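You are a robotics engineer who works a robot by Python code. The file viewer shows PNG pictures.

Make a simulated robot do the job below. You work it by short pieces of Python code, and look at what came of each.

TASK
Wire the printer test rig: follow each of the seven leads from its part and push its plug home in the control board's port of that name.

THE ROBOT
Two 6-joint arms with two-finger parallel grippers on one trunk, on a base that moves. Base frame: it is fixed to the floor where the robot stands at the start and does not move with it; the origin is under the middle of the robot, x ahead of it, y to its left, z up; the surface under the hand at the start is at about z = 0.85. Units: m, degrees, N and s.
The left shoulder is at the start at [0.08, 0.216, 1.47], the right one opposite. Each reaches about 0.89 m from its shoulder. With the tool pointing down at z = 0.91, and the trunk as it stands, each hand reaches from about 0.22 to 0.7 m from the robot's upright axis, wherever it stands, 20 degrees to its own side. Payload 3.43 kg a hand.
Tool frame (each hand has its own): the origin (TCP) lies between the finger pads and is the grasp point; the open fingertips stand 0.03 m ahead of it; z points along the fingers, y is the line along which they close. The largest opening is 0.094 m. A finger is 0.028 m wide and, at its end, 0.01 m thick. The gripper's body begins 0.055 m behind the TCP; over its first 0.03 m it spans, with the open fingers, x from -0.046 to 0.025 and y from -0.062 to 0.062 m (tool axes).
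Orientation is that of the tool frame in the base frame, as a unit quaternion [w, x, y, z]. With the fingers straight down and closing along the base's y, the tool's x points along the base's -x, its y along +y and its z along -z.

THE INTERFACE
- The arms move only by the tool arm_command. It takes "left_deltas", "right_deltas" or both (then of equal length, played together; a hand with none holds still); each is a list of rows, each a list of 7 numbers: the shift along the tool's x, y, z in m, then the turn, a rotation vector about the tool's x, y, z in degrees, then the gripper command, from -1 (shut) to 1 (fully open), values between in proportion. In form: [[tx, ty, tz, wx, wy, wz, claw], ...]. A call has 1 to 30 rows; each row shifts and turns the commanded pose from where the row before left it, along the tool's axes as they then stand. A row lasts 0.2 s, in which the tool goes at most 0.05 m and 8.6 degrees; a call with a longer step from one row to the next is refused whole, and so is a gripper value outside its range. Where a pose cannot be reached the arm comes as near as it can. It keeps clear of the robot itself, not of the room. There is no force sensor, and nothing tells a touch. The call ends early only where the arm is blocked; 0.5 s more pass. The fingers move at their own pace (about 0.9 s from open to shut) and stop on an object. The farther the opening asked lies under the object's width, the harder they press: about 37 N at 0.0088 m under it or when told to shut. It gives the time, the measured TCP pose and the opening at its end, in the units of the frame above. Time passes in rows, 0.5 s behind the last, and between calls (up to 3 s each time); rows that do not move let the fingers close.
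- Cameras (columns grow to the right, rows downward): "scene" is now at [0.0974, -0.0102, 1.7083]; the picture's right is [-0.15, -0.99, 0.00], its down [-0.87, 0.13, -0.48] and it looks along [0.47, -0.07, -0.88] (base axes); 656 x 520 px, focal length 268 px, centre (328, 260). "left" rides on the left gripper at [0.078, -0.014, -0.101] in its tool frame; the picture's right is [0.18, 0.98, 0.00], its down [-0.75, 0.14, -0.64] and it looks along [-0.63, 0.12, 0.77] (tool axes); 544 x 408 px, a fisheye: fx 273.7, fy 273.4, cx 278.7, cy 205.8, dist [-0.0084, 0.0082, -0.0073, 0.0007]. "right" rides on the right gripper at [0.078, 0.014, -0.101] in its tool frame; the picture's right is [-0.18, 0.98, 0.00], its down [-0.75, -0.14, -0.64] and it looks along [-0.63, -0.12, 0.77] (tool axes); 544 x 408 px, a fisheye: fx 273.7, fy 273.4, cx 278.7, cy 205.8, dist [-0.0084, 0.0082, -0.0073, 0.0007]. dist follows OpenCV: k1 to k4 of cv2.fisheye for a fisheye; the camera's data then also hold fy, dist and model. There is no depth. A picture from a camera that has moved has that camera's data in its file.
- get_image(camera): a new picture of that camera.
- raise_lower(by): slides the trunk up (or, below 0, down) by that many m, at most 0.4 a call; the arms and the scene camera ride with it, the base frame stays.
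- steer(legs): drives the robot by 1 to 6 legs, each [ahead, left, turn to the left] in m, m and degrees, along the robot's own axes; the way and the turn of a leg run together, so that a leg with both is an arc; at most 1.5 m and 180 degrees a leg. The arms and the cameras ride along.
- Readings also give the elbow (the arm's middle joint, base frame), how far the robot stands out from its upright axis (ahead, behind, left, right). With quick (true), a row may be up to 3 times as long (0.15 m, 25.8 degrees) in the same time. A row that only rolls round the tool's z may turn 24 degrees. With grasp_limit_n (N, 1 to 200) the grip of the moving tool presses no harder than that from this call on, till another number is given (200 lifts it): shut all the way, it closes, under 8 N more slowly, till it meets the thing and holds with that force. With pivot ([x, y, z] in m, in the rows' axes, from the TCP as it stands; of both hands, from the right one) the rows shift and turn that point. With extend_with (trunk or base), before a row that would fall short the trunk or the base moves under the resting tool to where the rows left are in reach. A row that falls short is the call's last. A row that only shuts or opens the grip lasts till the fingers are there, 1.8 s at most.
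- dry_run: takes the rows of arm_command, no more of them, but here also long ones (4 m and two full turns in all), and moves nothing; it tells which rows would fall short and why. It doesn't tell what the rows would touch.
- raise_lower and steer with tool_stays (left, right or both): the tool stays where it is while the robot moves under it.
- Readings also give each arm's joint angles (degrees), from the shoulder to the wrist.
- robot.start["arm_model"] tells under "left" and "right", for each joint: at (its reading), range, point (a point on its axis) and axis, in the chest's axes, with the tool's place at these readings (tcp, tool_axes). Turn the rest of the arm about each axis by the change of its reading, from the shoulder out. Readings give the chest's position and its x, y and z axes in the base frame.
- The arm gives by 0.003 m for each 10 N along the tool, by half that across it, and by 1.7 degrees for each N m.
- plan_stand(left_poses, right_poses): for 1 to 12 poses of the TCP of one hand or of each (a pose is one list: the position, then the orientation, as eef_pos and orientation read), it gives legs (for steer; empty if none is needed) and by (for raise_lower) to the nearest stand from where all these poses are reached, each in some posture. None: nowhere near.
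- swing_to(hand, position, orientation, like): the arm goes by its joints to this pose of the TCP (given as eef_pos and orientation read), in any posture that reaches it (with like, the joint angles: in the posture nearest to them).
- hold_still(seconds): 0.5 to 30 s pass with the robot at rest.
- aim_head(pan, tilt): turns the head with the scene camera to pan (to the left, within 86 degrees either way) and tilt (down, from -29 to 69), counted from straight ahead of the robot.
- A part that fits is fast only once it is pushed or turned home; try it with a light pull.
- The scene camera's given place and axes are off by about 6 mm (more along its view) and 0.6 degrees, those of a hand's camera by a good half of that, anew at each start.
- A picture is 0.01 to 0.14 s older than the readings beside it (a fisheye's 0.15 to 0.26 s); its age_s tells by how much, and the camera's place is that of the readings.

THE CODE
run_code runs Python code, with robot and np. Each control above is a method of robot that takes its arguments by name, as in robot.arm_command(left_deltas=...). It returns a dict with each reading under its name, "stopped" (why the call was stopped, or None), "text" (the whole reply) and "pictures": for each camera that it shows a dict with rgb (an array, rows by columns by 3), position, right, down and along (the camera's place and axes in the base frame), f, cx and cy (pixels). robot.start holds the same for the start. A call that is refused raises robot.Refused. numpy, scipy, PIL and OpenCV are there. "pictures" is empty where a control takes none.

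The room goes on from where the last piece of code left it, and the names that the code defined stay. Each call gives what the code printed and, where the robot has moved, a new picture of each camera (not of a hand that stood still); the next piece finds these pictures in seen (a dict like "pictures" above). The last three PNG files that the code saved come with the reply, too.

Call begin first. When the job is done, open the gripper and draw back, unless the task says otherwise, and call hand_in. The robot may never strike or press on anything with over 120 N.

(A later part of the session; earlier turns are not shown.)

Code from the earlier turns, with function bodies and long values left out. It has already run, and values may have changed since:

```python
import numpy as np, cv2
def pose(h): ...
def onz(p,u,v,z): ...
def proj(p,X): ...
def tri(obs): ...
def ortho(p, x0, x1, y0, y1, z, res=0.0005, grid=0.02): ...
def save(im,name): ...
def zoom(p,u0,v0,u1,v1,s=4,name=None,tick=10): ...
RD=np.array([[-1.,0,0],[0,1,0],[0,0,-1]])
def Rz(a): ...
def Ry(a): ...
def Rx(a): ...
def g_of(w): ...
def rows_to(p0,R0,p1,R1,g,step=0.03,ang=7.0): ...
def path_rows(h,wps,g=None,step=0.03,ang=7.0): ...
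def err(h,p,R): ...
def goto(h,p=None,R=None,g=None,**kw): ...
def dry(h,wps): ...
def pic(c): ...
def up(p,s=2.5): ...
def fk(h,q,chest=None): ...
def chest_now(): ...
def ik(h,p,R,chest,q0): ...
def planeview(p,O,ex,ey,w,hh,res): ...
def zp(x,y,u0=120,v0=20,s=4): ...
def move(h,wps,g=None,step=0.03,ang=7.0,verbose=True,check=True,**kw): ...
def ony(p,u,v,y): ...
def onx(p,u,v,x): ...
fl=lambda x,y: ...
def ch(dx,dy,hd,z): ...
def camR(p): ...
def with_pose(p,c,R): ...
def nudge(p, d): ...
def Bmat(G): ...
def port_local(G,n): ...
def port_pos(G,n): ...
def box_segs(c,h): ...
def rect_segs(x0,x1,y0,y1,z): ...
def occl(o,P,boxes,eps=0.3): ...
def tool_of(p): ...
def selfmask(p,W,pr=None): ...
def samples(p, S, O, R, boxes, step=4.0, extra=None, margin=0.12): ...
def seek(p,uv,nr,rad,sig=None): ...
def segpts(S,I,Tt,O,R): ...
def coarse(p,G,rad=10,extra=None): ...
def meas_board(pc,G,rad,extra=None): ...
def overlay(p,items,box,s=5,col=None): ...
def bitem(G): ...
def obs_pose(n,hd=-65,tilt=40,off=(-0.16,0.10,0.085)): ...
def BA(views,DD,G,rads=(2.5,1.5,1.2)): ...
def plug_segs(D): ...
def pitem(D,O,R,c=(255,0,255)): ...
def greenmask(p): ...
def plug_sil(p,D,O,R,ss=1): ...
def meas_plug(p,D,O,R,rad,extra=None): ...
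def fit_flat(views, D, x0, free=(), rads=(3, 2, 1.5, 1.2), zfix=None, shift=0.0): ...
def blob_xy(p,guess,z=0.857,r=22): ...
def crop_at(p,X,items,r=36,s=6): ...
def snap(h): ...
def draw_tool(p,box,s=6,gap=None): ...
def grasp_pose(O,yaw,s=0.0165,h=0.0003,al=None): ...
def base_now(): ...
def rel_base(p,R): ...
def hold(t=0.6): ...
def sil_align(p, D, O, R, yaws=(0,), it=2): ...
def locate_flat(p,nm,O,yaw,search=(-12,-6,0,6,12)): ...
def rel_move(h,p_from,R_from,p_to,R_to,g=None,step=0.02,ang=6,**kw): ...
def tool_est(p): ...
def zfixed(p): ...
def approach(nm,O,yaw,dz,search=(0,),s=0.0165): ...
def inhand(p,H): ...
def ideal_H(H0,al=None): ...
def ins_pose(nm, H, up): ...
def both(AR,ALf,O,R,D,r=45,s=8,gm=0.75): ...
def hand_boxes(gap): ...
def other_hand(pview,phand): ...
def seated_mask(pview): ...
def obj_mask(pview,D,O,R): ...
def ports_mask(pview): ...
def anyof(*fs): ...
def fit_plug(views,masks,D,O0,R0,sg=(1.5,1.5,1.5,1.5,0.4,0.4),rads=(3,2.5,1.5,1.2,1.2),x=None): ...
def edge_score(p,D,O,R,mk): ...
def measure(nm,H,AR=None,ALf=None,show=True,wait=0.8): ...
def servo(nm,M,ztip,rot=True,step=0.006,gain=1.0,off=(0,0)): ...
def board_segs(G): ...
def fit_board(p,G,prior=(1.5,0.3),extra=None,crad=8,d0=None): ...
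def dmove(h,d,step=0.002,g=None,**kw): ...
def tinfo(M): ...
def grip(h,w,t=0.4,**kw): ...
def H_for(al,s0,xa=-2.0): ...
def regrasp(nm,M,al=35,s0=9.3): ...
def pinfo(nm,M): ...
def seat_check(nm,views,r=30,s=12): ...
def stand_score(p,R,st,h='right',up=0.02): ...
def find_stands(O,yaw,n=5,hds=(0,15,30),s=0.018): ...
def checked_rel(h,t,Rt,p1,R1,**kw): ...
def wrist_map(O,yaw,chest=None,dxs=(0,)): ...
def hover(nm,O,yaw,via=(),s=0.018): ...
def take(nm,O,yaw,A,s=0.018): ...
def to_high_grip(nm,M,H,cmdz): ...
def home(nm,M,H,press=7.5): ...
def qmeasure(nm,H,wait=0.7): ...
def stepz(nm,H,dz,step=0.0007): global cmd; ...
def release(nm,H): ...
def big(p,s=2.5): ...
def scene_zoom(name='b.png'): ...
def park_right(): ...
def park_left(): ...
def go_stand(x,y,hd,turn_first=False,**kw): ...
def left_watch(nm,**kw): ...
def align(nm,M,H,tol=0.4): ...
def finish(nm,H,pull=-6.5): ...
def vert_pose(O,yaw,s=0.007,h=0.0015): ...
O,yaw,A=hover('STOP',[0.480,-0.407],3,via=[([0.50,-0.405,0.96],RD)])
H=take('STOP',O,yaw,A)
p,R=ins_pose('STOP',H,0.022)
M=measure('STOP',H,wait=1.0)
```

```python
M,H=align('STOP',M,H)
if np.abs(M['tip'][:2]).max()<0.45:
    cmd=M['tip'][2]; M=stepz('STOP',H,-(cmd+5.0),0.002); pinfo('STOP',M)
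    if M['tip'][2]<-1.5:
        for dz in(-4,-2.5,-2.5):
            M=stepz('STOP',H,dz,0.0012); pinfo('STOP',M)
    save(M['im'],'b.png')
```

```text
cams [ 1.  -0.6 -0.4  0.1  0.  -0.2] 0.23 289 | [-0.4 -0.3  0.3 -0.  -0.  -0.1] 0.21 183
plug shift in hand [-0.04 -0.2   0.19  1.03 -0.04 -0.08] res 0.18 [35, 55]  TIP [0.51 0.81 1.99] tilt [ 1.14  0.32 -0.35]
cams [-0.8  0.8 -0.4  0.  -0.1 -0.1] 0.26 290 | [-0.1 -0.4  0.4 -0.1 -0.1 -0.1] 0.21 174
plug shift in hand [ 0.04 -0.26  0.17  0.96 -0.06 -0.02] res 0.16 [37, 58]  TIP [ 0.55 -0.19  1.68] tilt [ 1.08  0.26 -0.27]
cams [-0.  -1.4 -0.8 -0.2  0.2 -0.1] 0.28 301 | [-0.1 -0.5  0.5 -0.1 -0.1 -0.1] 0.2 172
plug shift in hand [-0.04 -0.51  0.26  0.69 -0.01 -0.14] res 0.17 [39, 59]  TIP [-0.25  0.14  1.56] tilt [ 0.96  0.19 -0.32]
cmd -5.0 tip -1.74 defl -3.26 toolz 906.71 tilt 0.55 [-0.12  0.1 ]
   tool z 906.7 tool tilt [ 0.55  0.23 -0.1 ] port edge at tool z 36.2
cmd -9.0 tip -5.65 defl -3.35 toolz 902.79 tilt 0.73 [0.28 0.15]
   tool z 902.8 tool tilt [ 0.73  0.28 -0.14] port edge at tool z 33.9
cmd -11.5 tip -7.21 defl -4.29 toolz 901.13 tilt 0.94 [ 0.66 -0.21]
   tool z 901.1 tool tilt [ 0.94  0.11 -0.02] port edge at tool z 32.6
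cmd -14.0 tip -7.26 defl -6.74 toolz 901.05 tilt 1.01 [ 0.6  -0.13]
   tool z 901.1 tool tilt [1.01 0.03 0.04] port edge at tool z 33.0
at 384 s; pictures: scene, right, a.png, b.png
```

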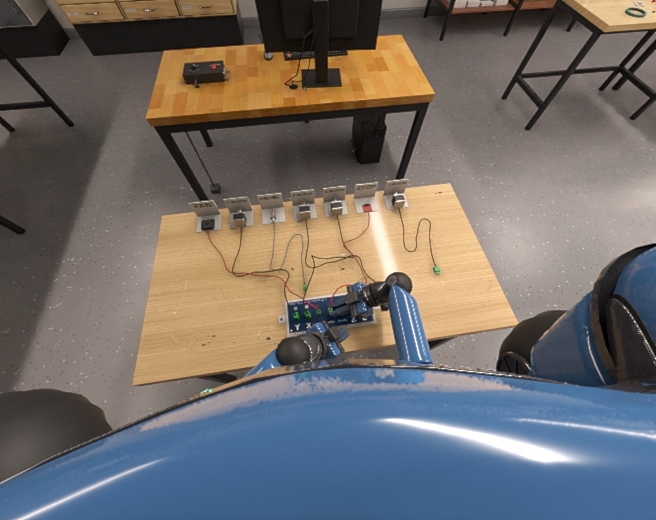

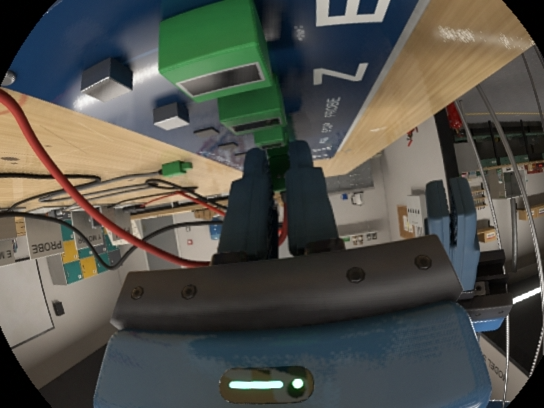

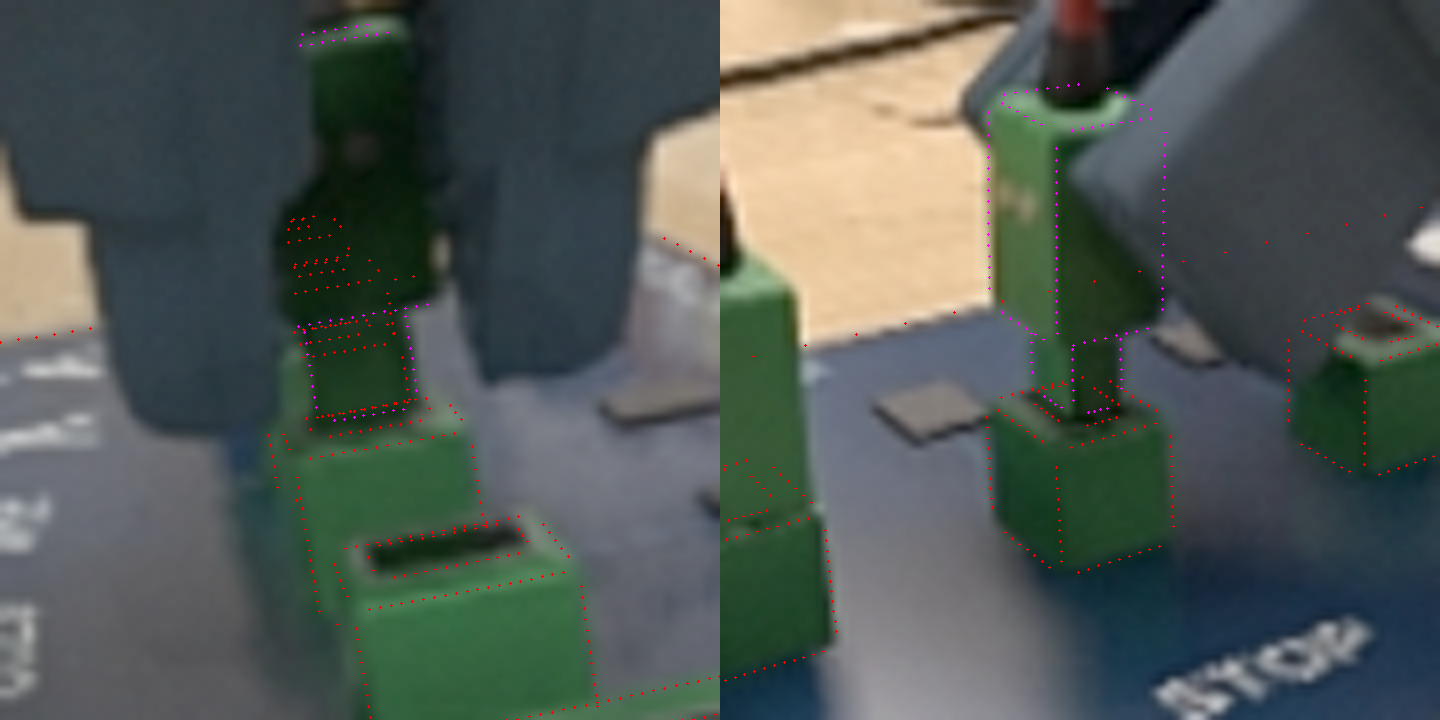

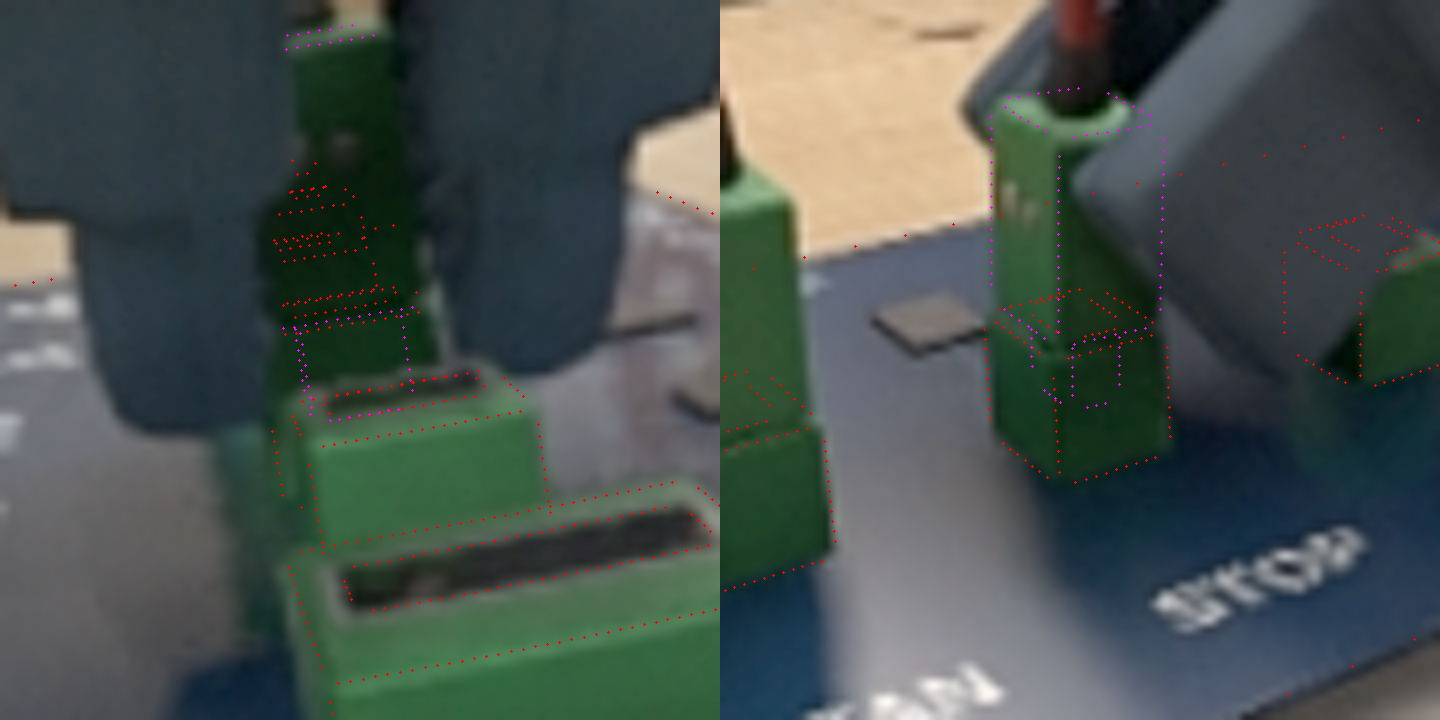

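```python
M=stepz('STOP',H,-1.2,0.0012)
finish('STOP',H,pull=-6.8)
S=scene_zoom()
```

```text
cmd -15.2 tip -7.14 defl -8.06 toolz 900.95 tilt 1.17 [0.26 0.03]
cmd -8.5 tip -7.13 defl -1.37 toolz 901.39 tilt 0.24 [ 0.43 -0.19]
cmd -6.8 tip -7.21 defl 0.41 toolz 901.66 tilt -0.20 [0.13 0.17]
cmd -13.0 tip -7.20 defl -5.80 toolz 901.24 tilt 0.71 [0.4  0.08]
held pull: True
gap 0.0201
after opening tip [-0.32  0.73 -7.21] tool z 899.9
STOP shoulder over port [ 0.2  -0.15  0.51] tilt [ 0.1 -0.5 -2.7] res 0.19 [51, 62]
at 396 s; pictures: scene, right, a.png, b.png
```

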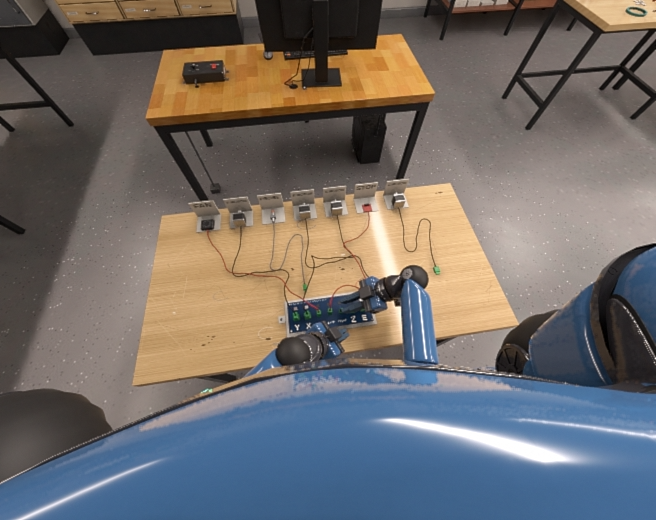

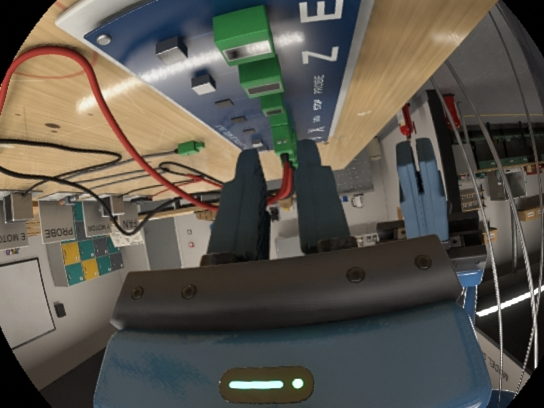

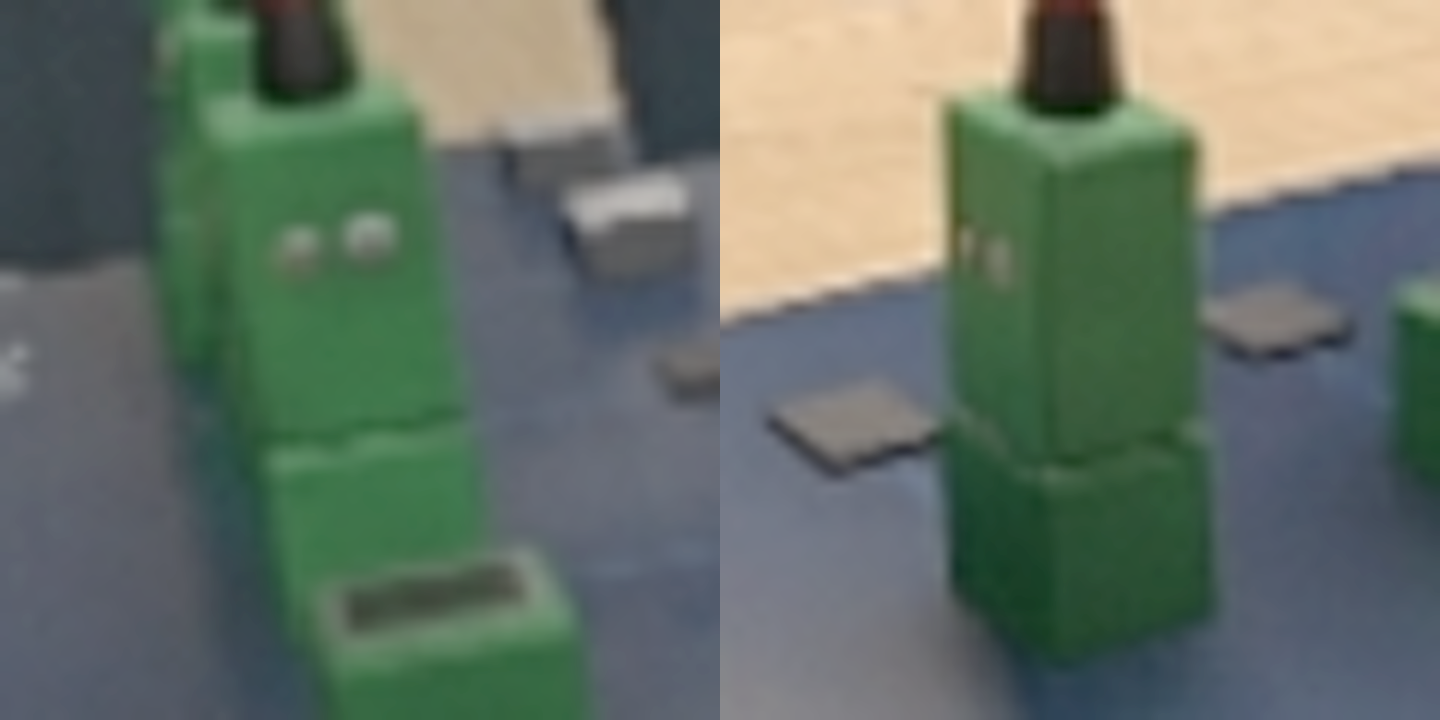

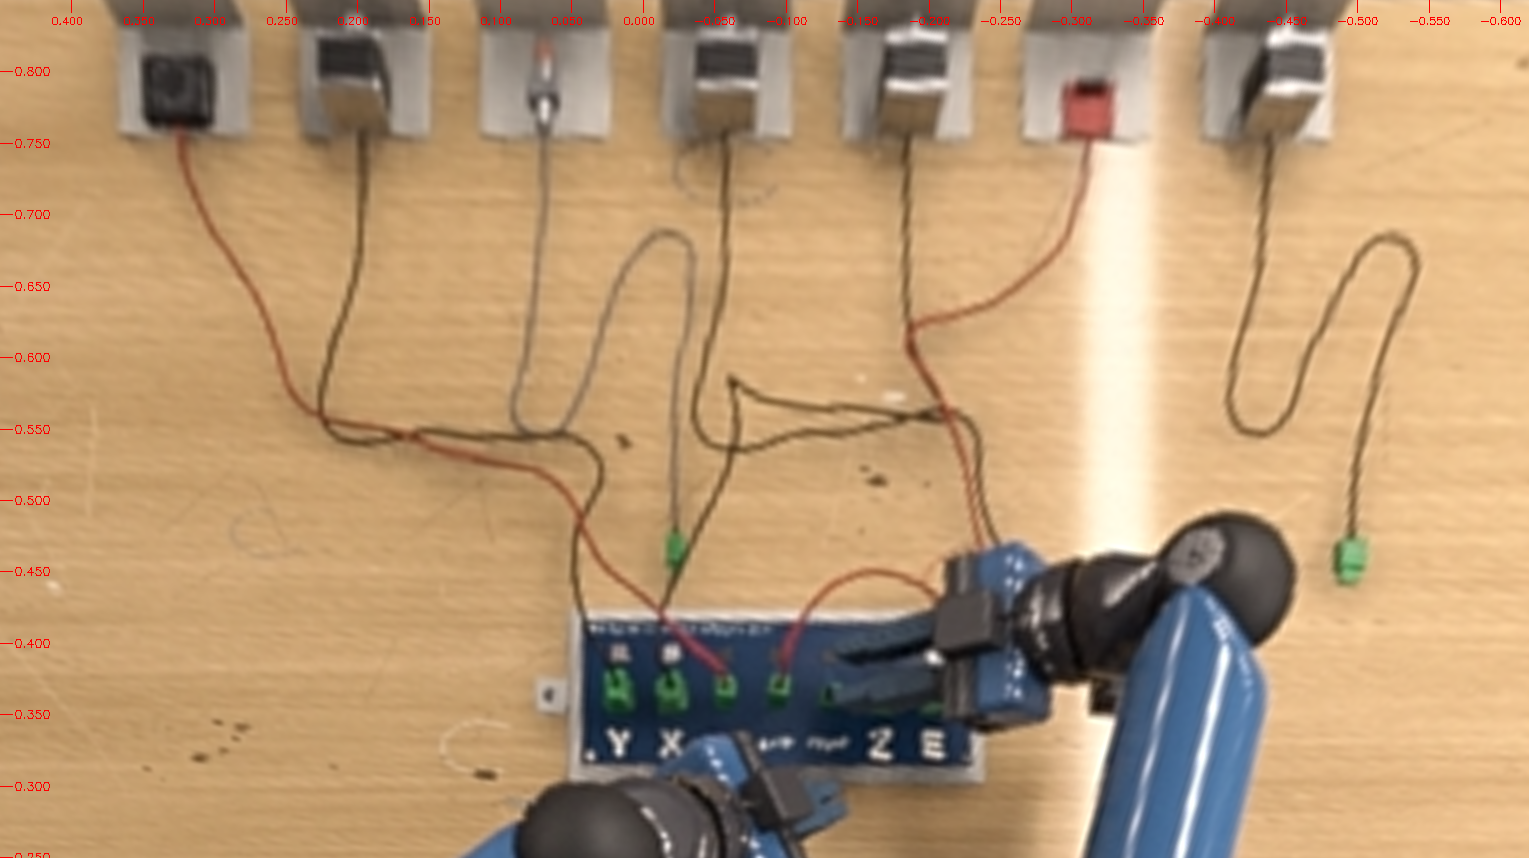

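```python
p,R=pose('right')
move('right',[(p+[-0.01,-0.02,0.06],R),([0.36,-0.2,1.04],Rz(50)@Ry(-40)@RD),rel_base([0.42,-0.17,1.08],Ry(-30)@RD)])
park_left()
go_stand(0.10,-0.10,0)
wrist_map([0.4374,-0.026],1)
move('right',[([0.48,-0.10,1.05],Ry(-15)@RD),([0.46,-0.015,1.01],Ry(-3)@RD)],g=g_of(0.027))
hold(); V1=snap('right'); save(big(V1),'a.png')
```

```text
right at [0.4203, -0.2117, 1.0806] err [ 0.  -2.7  0.6] [-0.19 -0.27 -0.08] gap 0.0201 q [-10.5, -12.2, 0.0, 136.9, -5.5, -94.8, 8.5]
left at [0.4202, 0.2398, 1.08] err [-1.  -1.2  0. ] [ 0.05 -0.06 -0.  ] gap 0.0024 q [20.3, -13.4, 0.0, 136.0, 16.7, -91.3, -25.2]
base [ 0.096 -0.099 -0.166] 1.4711 [0.5183, 0.1782, 1.0797] [0.5163, -0.2725, 1.0814]
0 0    -91   -97  -101  -103  -104  -104  -103  x  1
0 0.015    -94  -100  -104  -106  -108  -108  -107  -105
0 0.03    -97  -103  -106  -109  -111  -111  -111  -110
0 0.05   -100  -106  -110  -112  -114  -115  x  1  -115
right at [0.4636, -0.0171, 1.0107] err [ 3.6 -2.1  0.7] [-0.22 -0.21 -0.24] gap 0.0268 q [-47.8, 10.3, 0.0, 103.7, -2.7, -112.0, 46.7]
at 408 s; pictures: scene, right, left, a.png
```

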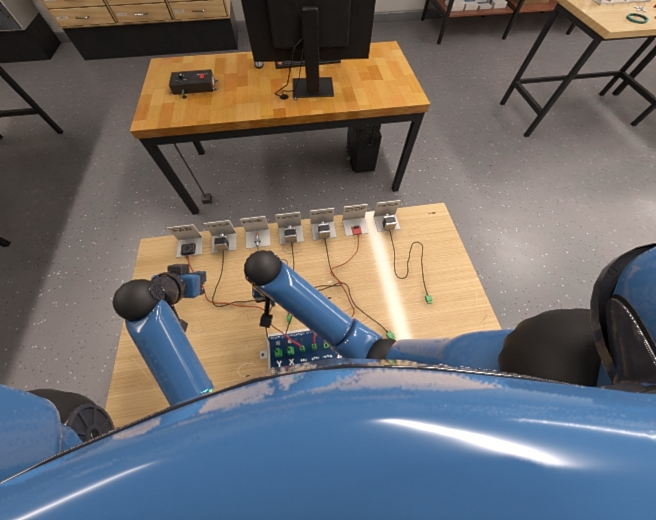

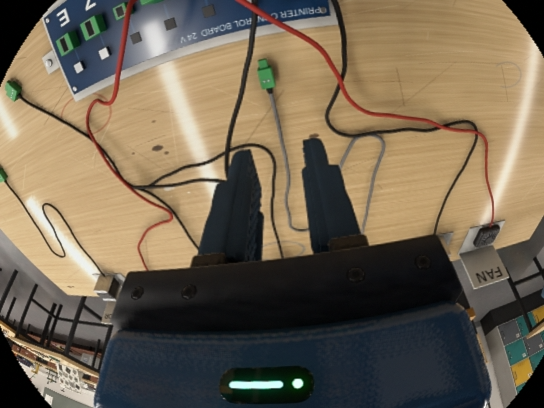

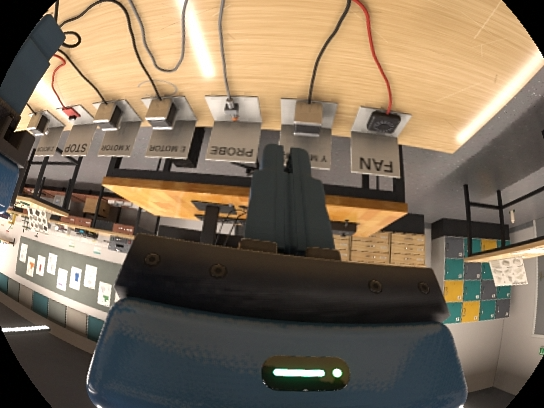

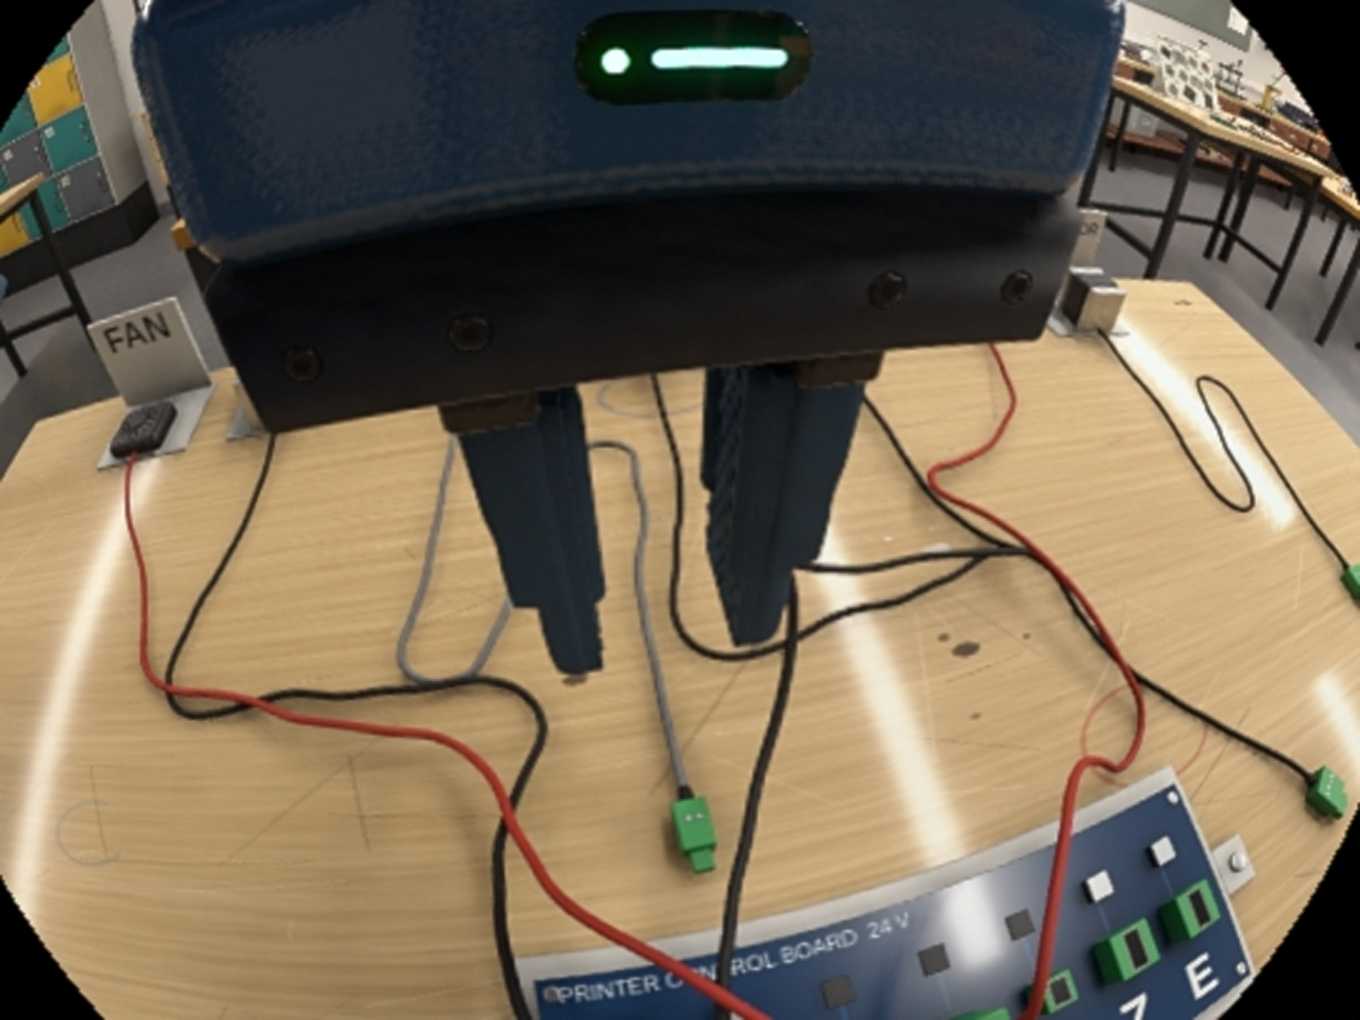

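```python
O,yaw,A=hover('PROBE',[0.4374,-0.026],1,via=[([0.452,-0.008,0.97],RD),([0.452,-0.008,0.918],RD)])
```

```text
right at [0.4553, -0.0273, 0.9033] err [ 0.5 -1.6 -0.1] [0.39 0.49 0.32] gap 0.0268 q [-39.0, 17.9, 0.0, 70.6, 15.5, -107.4, 39.6]
PROBE flat at [438.7 -25.6 855.6   1.5] res 0.25 cover 0.56
at 412 s; pictures: scene, right, a.png
```

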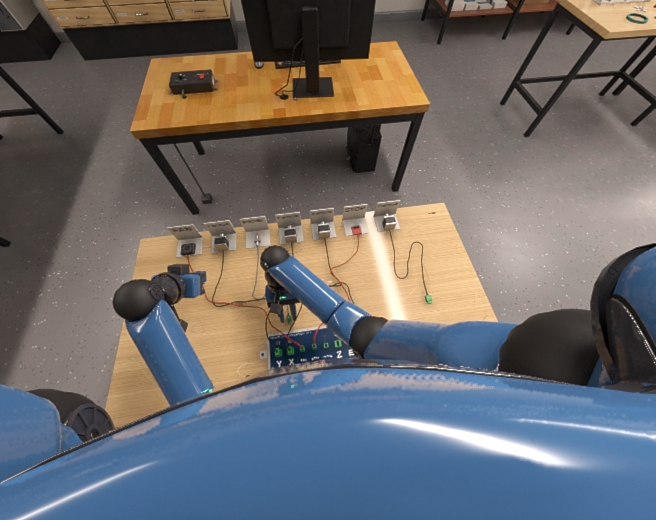

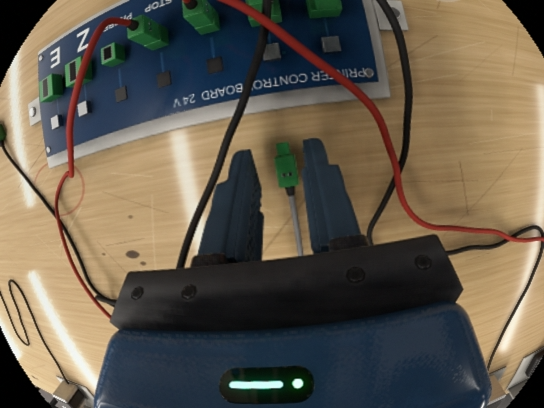

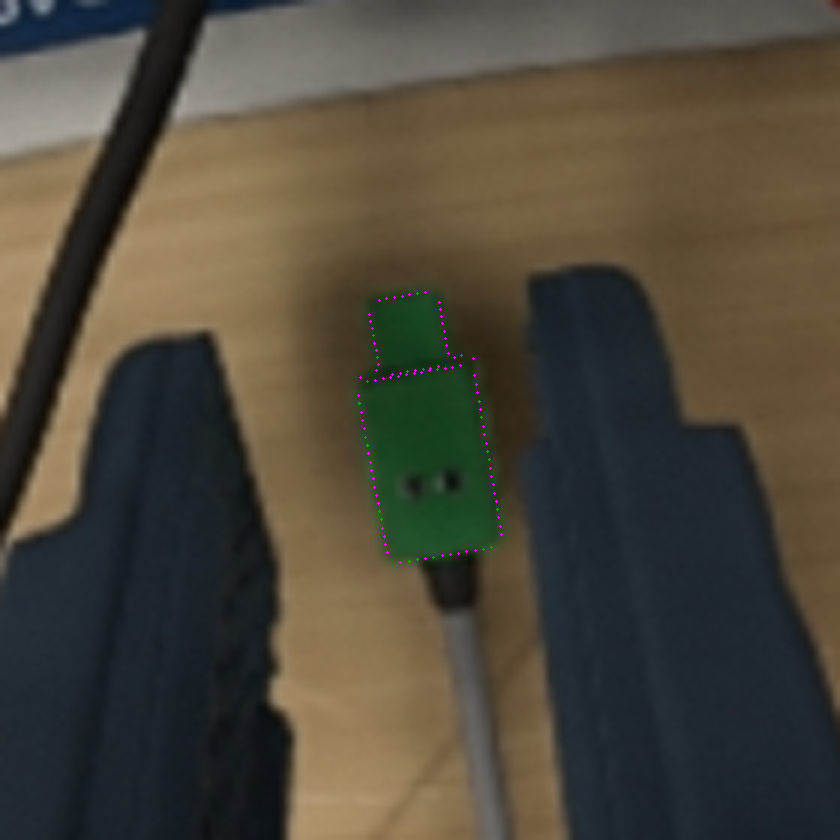

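```python
H=take('PROBE',O,yaw,A); print(H[0]*1000)
```

```text
PROBE flat at [437.5 -25.4 855.6   1.1] res 0.17 cover 0.52
   corner s,side,h [18.1  0.1] 7.5 q [-35.4, 31.5, 0.0, 40.5, 21.7, -105.7, 33.4]
PROBE flat at [437.3 -25.9 855.6   2. ] res 0.15 cover 0.51
   corner s,side,h [17.5 -0.2] -0.1 q [-35.3, 33.2, 0.0, 35.7, 21.7, -103.4, 32.2]
gap 0.0121
right at [0.4449, -0.0263, 0.9311] err [ 0.9 -0.6 -0.3] [ 0.2  -0.3  -0.11] gap 0.0121 q [-45.7, 8.0, 0.0, 92.3, 3.5, -103.6, 44.3]
gap 0.0121
[ 2.99054538  0.         37.00670567]
at 420 s; pictures: scene, right, a.png
```

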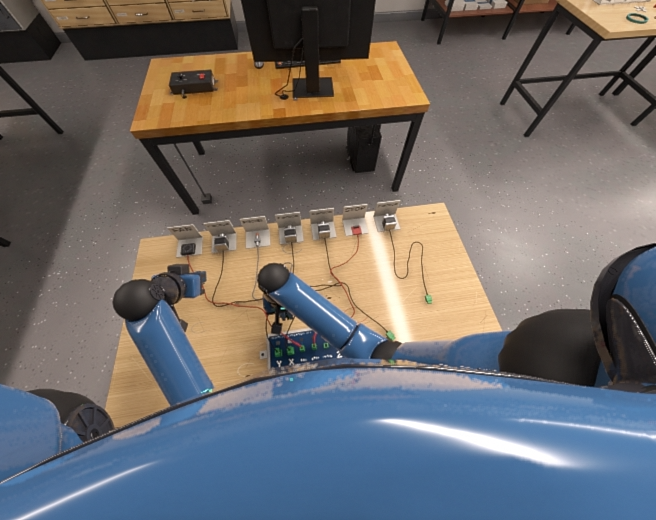

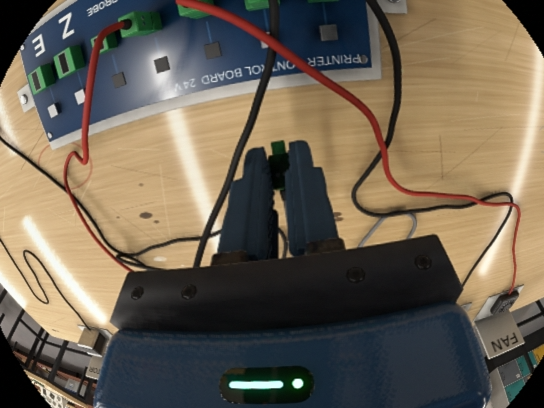

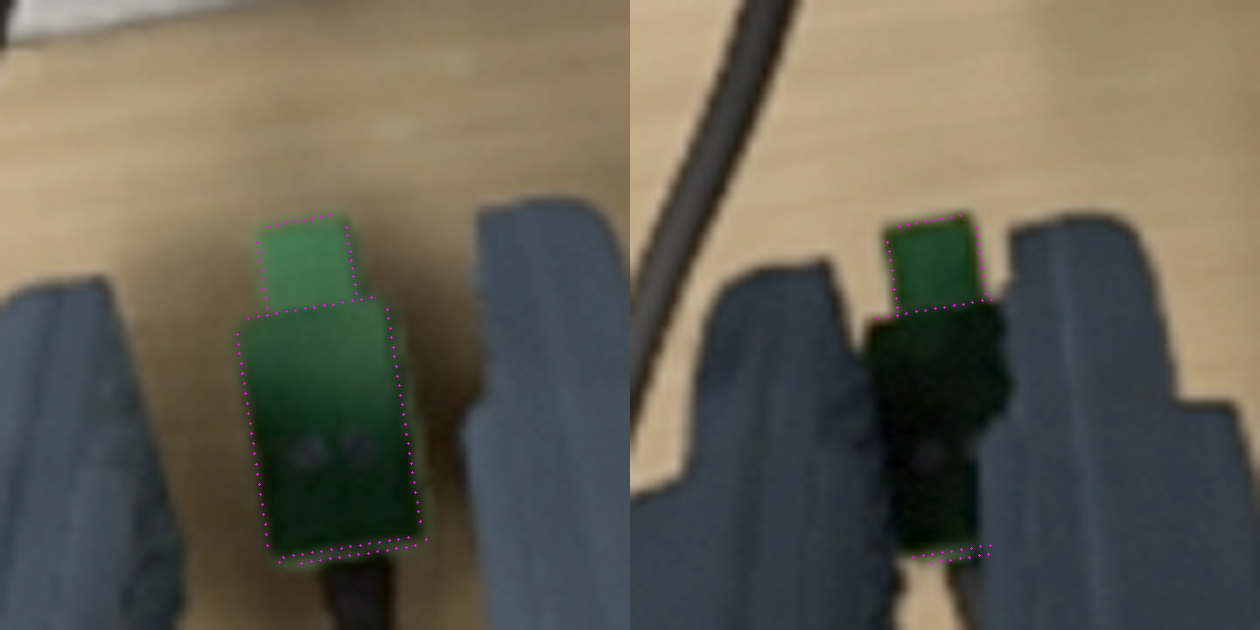

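```python
move('right',[([0.445,-0.015,0.96],RD),([0.45,-0.015,1.01],Ry(-8)@RD),([0.43,-0.07,1.025],Rz(35)@Ry(-30)@RD)],step=0.015,ang=6)
go_stand(0.0,-0.072,0.0,tool_stays='right')
p,R=ins_pose('PROBE',H,0.022)
move('right',[([0.37,-0.14,1.02],Rz(75)@Ry(-45)@RD),(p+[0,-0.003,0.06],R)],step=0.015,ang=6)
hold(); S=scene_zoom()
```

```text
right at [0.4292, -0.0702, 1.0259] err [-0.8 -0.2  0.9] [ 0.1  -0.11 -0.15] gap 0.0121 q [-48.6, -14.5, 0.0, 128.4, -6.8, -84.5, 12.3]
base [-0.002 -0.069 -0.172] 1.4685 [0.4198, 0.2067, 1.0816] [0.4284, -0.0685, 1.0261]
right at [0.3438, -0.1609, 0.9822] err [ 0.8 -1.1 -1.3] [-0.06 -0.    0.04] gap 0.0121 q [6.4, -14.2, 0.0, 112.0, 50.6, -99.7, -88.1]
at 430 s; pictures: scene, right, left, b.png
```

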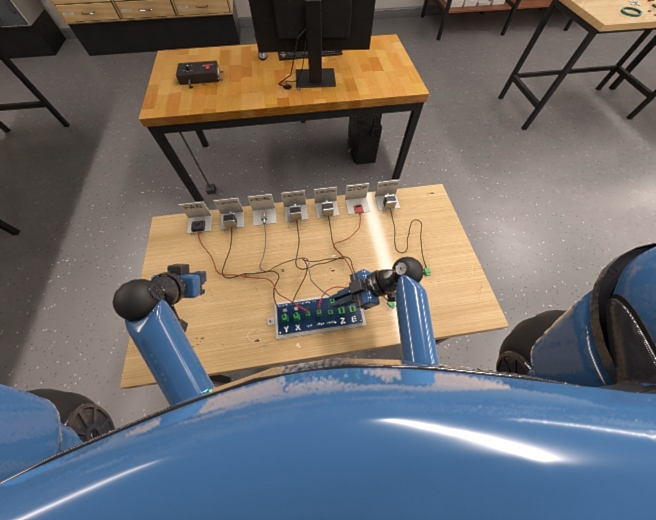

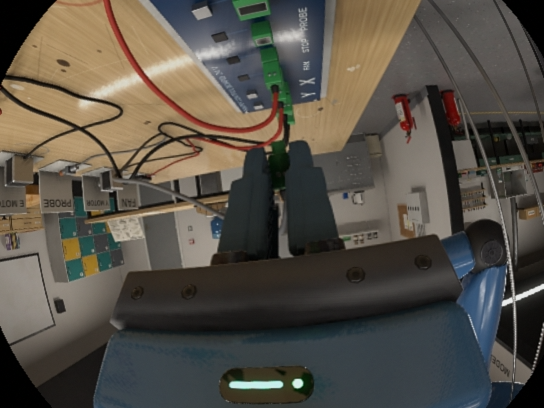

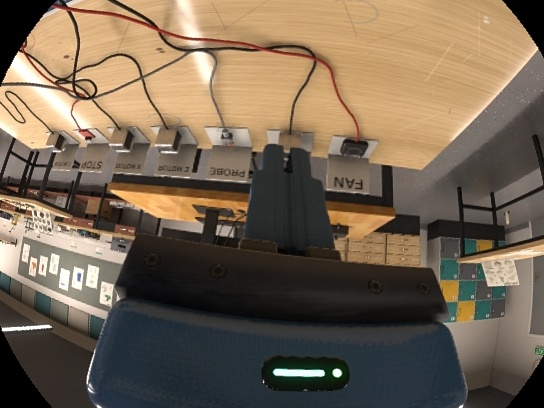

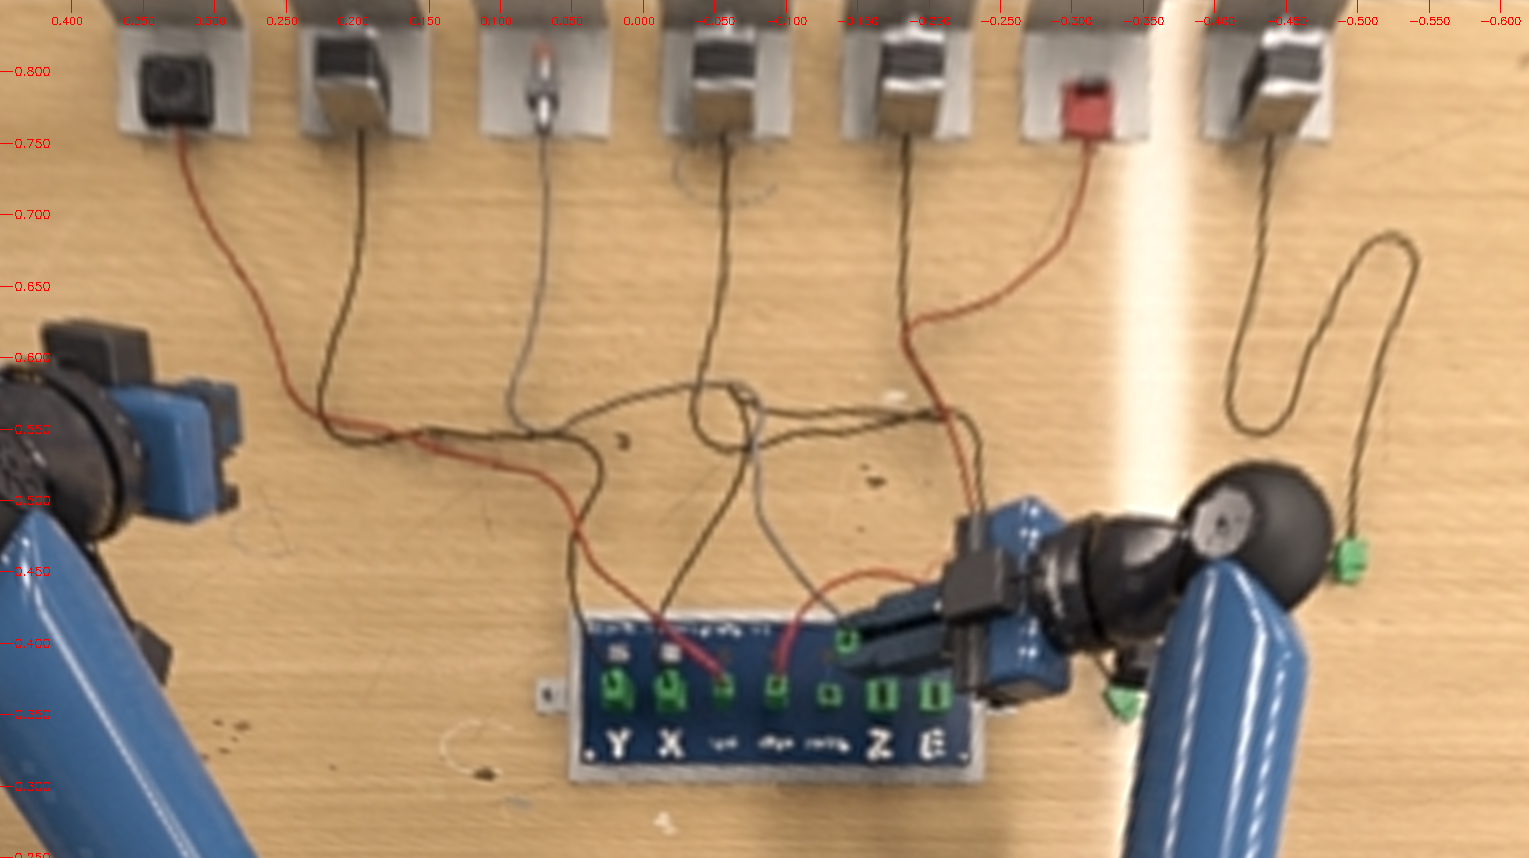

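```python
move('right',[(p,R)],step=0.01)
left_watch('PROBE')
M=measure('PROBE',H,wait=1.0)
```

```text
right at [0.3422, -0.1597, 0.9248] err [-0.8 -2.9  1.3] [ 0.05 -0.03  0.3 ] gap 0.0121 q [5.9, -13.9, 0.0, 101.1, 49.7, -92.9, -96.1]
left at [0.2534, -0.1447, 0.9336] err [ 1.4 -1.5  0.4] [ 0.15 -0.19 -0.06] gap 0.0024 q [-55.1, -23.8, 0.0, 114.7, 7.7, -51.6, -12.4]
cams [ 1.3  1.  -1.  -0.1 -0.  -0.2] 0.16 261 | [ 0.6 -0.4  0.1 -0.1  0.1  0.1] 0.22 192
plug shift in hand [ 0.51  0.31 -0.54 -0.79  0.   -0.07] res 0.21 [32, 61]  TIP [-2.71 -1.53 17.05] tilt [-0.67  0.01  0.15]
at 436 s; pictures: scene, right, left, a.png
```

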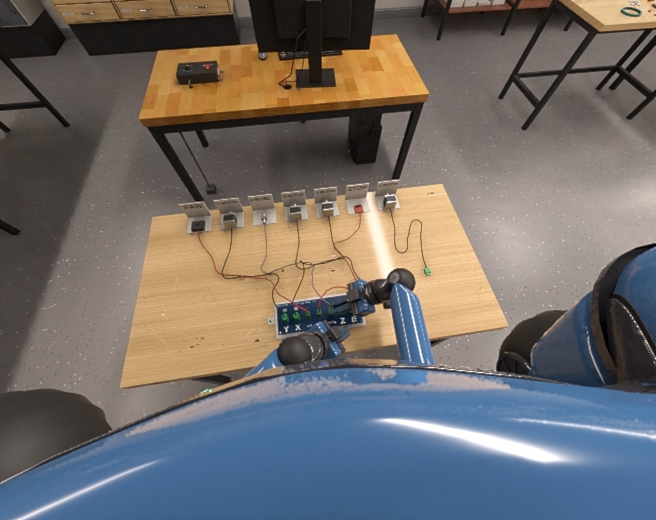

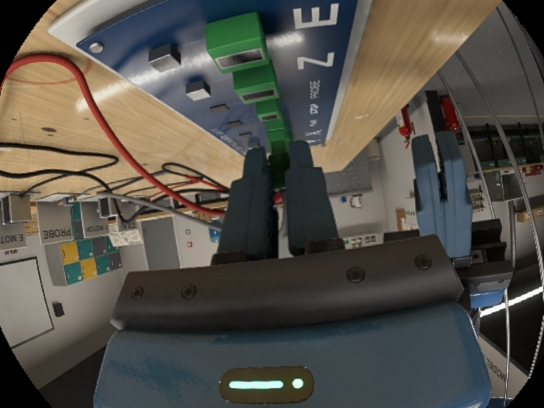

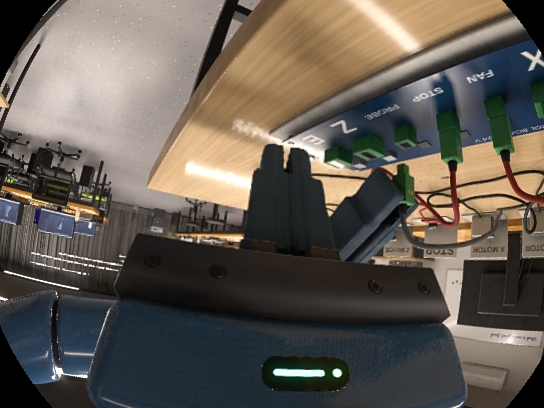

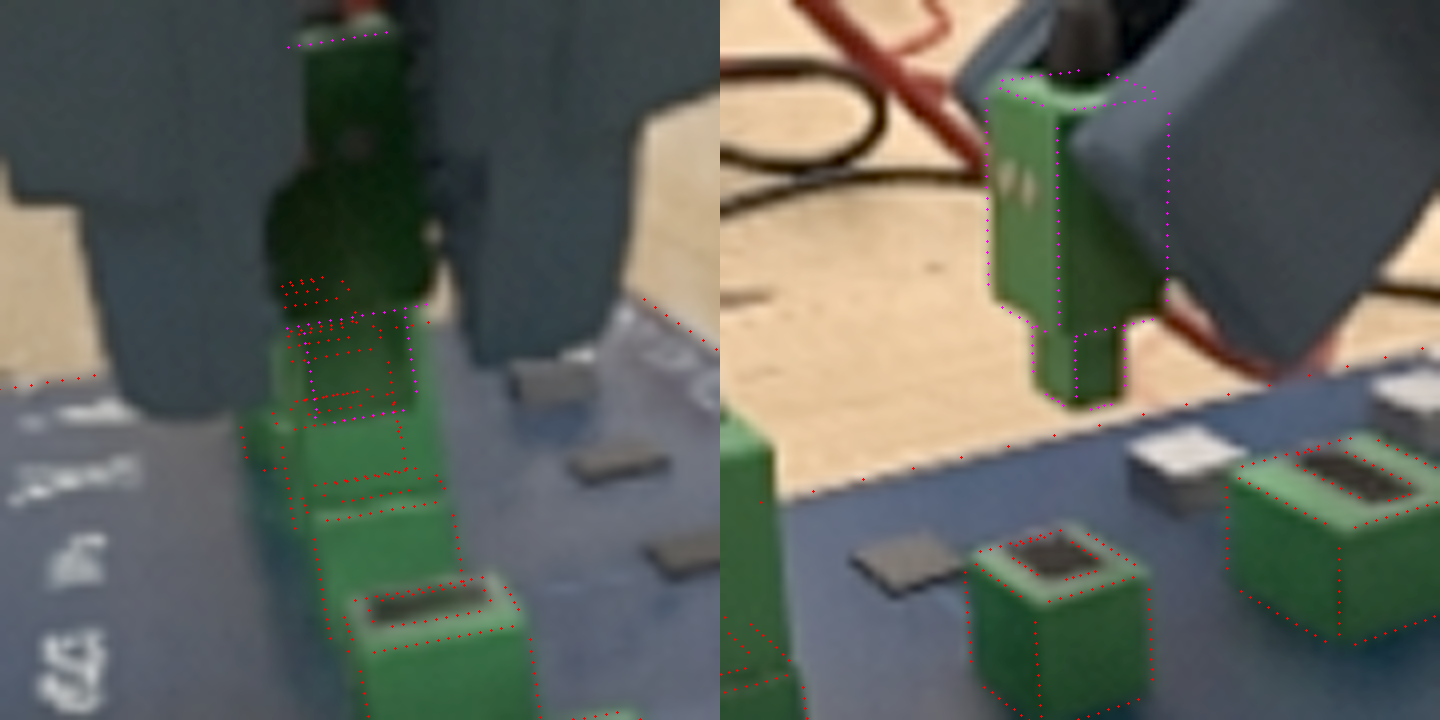

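```python
M,H=align('PROBE',M,H)
if np.abs(M['tip'][:2]).max()<0.45:
    cmd=M['tip'][2]; M=stepz('PROBE',H,-(cmd+5.0),0.002); pinfo('PROBE',M)
    if M['tip'][2]<-1.2:
        for dz in(-4,-2.5,-3):
            M=stepz('PROBE',H,dz,0.0012); pinfo('PROBE',M)
    save(M['im'],'b.png')
```

```text
cams [ 0.2  0.2  0.3 -0.1  0.2 -0.2] 0.24 247 | [ 0.7 -0.2  0.2 -0.   0.1  0. ] 0.22 162
plug shift in hand [-0.18 -0.97  0.43  0.39 -0.02 -0.03] res 0.14 [39, 54]  TIP [0.75 0.65 2.27] tilt [ 0.6  -0.19  0.38]
cams [ 0.1  0.2  0.5 -0.1  0.3 -0.2] 0.26 240 | [ 0.6 -0.1  0.2 -0.   0.1  0. ] 0.21 163
plug shift in hand [-0.22 -1.14  0.45  0.42 -0.07 -0.04] res 0.15 [41, 53]  TIP [0.76 0.62 2.26] tilt [ 0.66 -0.17  0.38]
cams [ 0.6 -0.1  0.5 -0.1  0.2 -0.4] 0.25 249 | [ 0.5 -0.2  0.3 -0.   0.1  0. ] 0.21 164
plug shift in hand [-0.35 -0.79  0.47  0.41  0.05 -0.1 ] res 0.17 [41, 50]  TIP [ 0.49 -0.24  2.05] tilt [ 0.61 -0.14  0.31]
cams [ 0.7 -0.6 -0.8 -0.1  0.3 -0.2] 0.26 250 | [ 0.6 -0.   0.2 -0.   0.1  0. ] 0.21 164
plug shift in hand [-0.15 -0.86  0.56 -0.38  0.06 -0.09] res 0.14 [31, 52]  TIP [-0.19 -0.33  1.89] tilt [-0.2  -0.11  0.32]
cmd -5.0 tip -2.21 defl -2.79 toolz 907.12 tilt 0.56 [-0.08  0.13]
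   tool z 907.1 tool tilt [ 0.56 -0.09  0.34] port edge at tool z 35.7
cmd -9.0 tip -5.82 defl -3.18 toolz 903.54 tilt 0.56 [ 0.35 -0.07]
   tool z 903.5 tool tilt [ 0.56 -0.02  0.35] port edge at tool z 33.5
cmd -11.5 tip -7.22 defl -4.28 toolz 902.07 tilt 0.75 [0.49 0.09]
   tool z 902.1 tool tilt [ 0.75 -0.09  0.36] port edge at tool z 32.6
cmd -14.5 tip -7.34 defl -7.16 toolz 901.74 tilt 1.20 [ 0.62 -0.19]
   tool z 901.7 tool tilt [ 1.2  -0.16  0.44] port edge at tool z 32.5
at 448 s; pictures: scene, right, a.png, b.png
```

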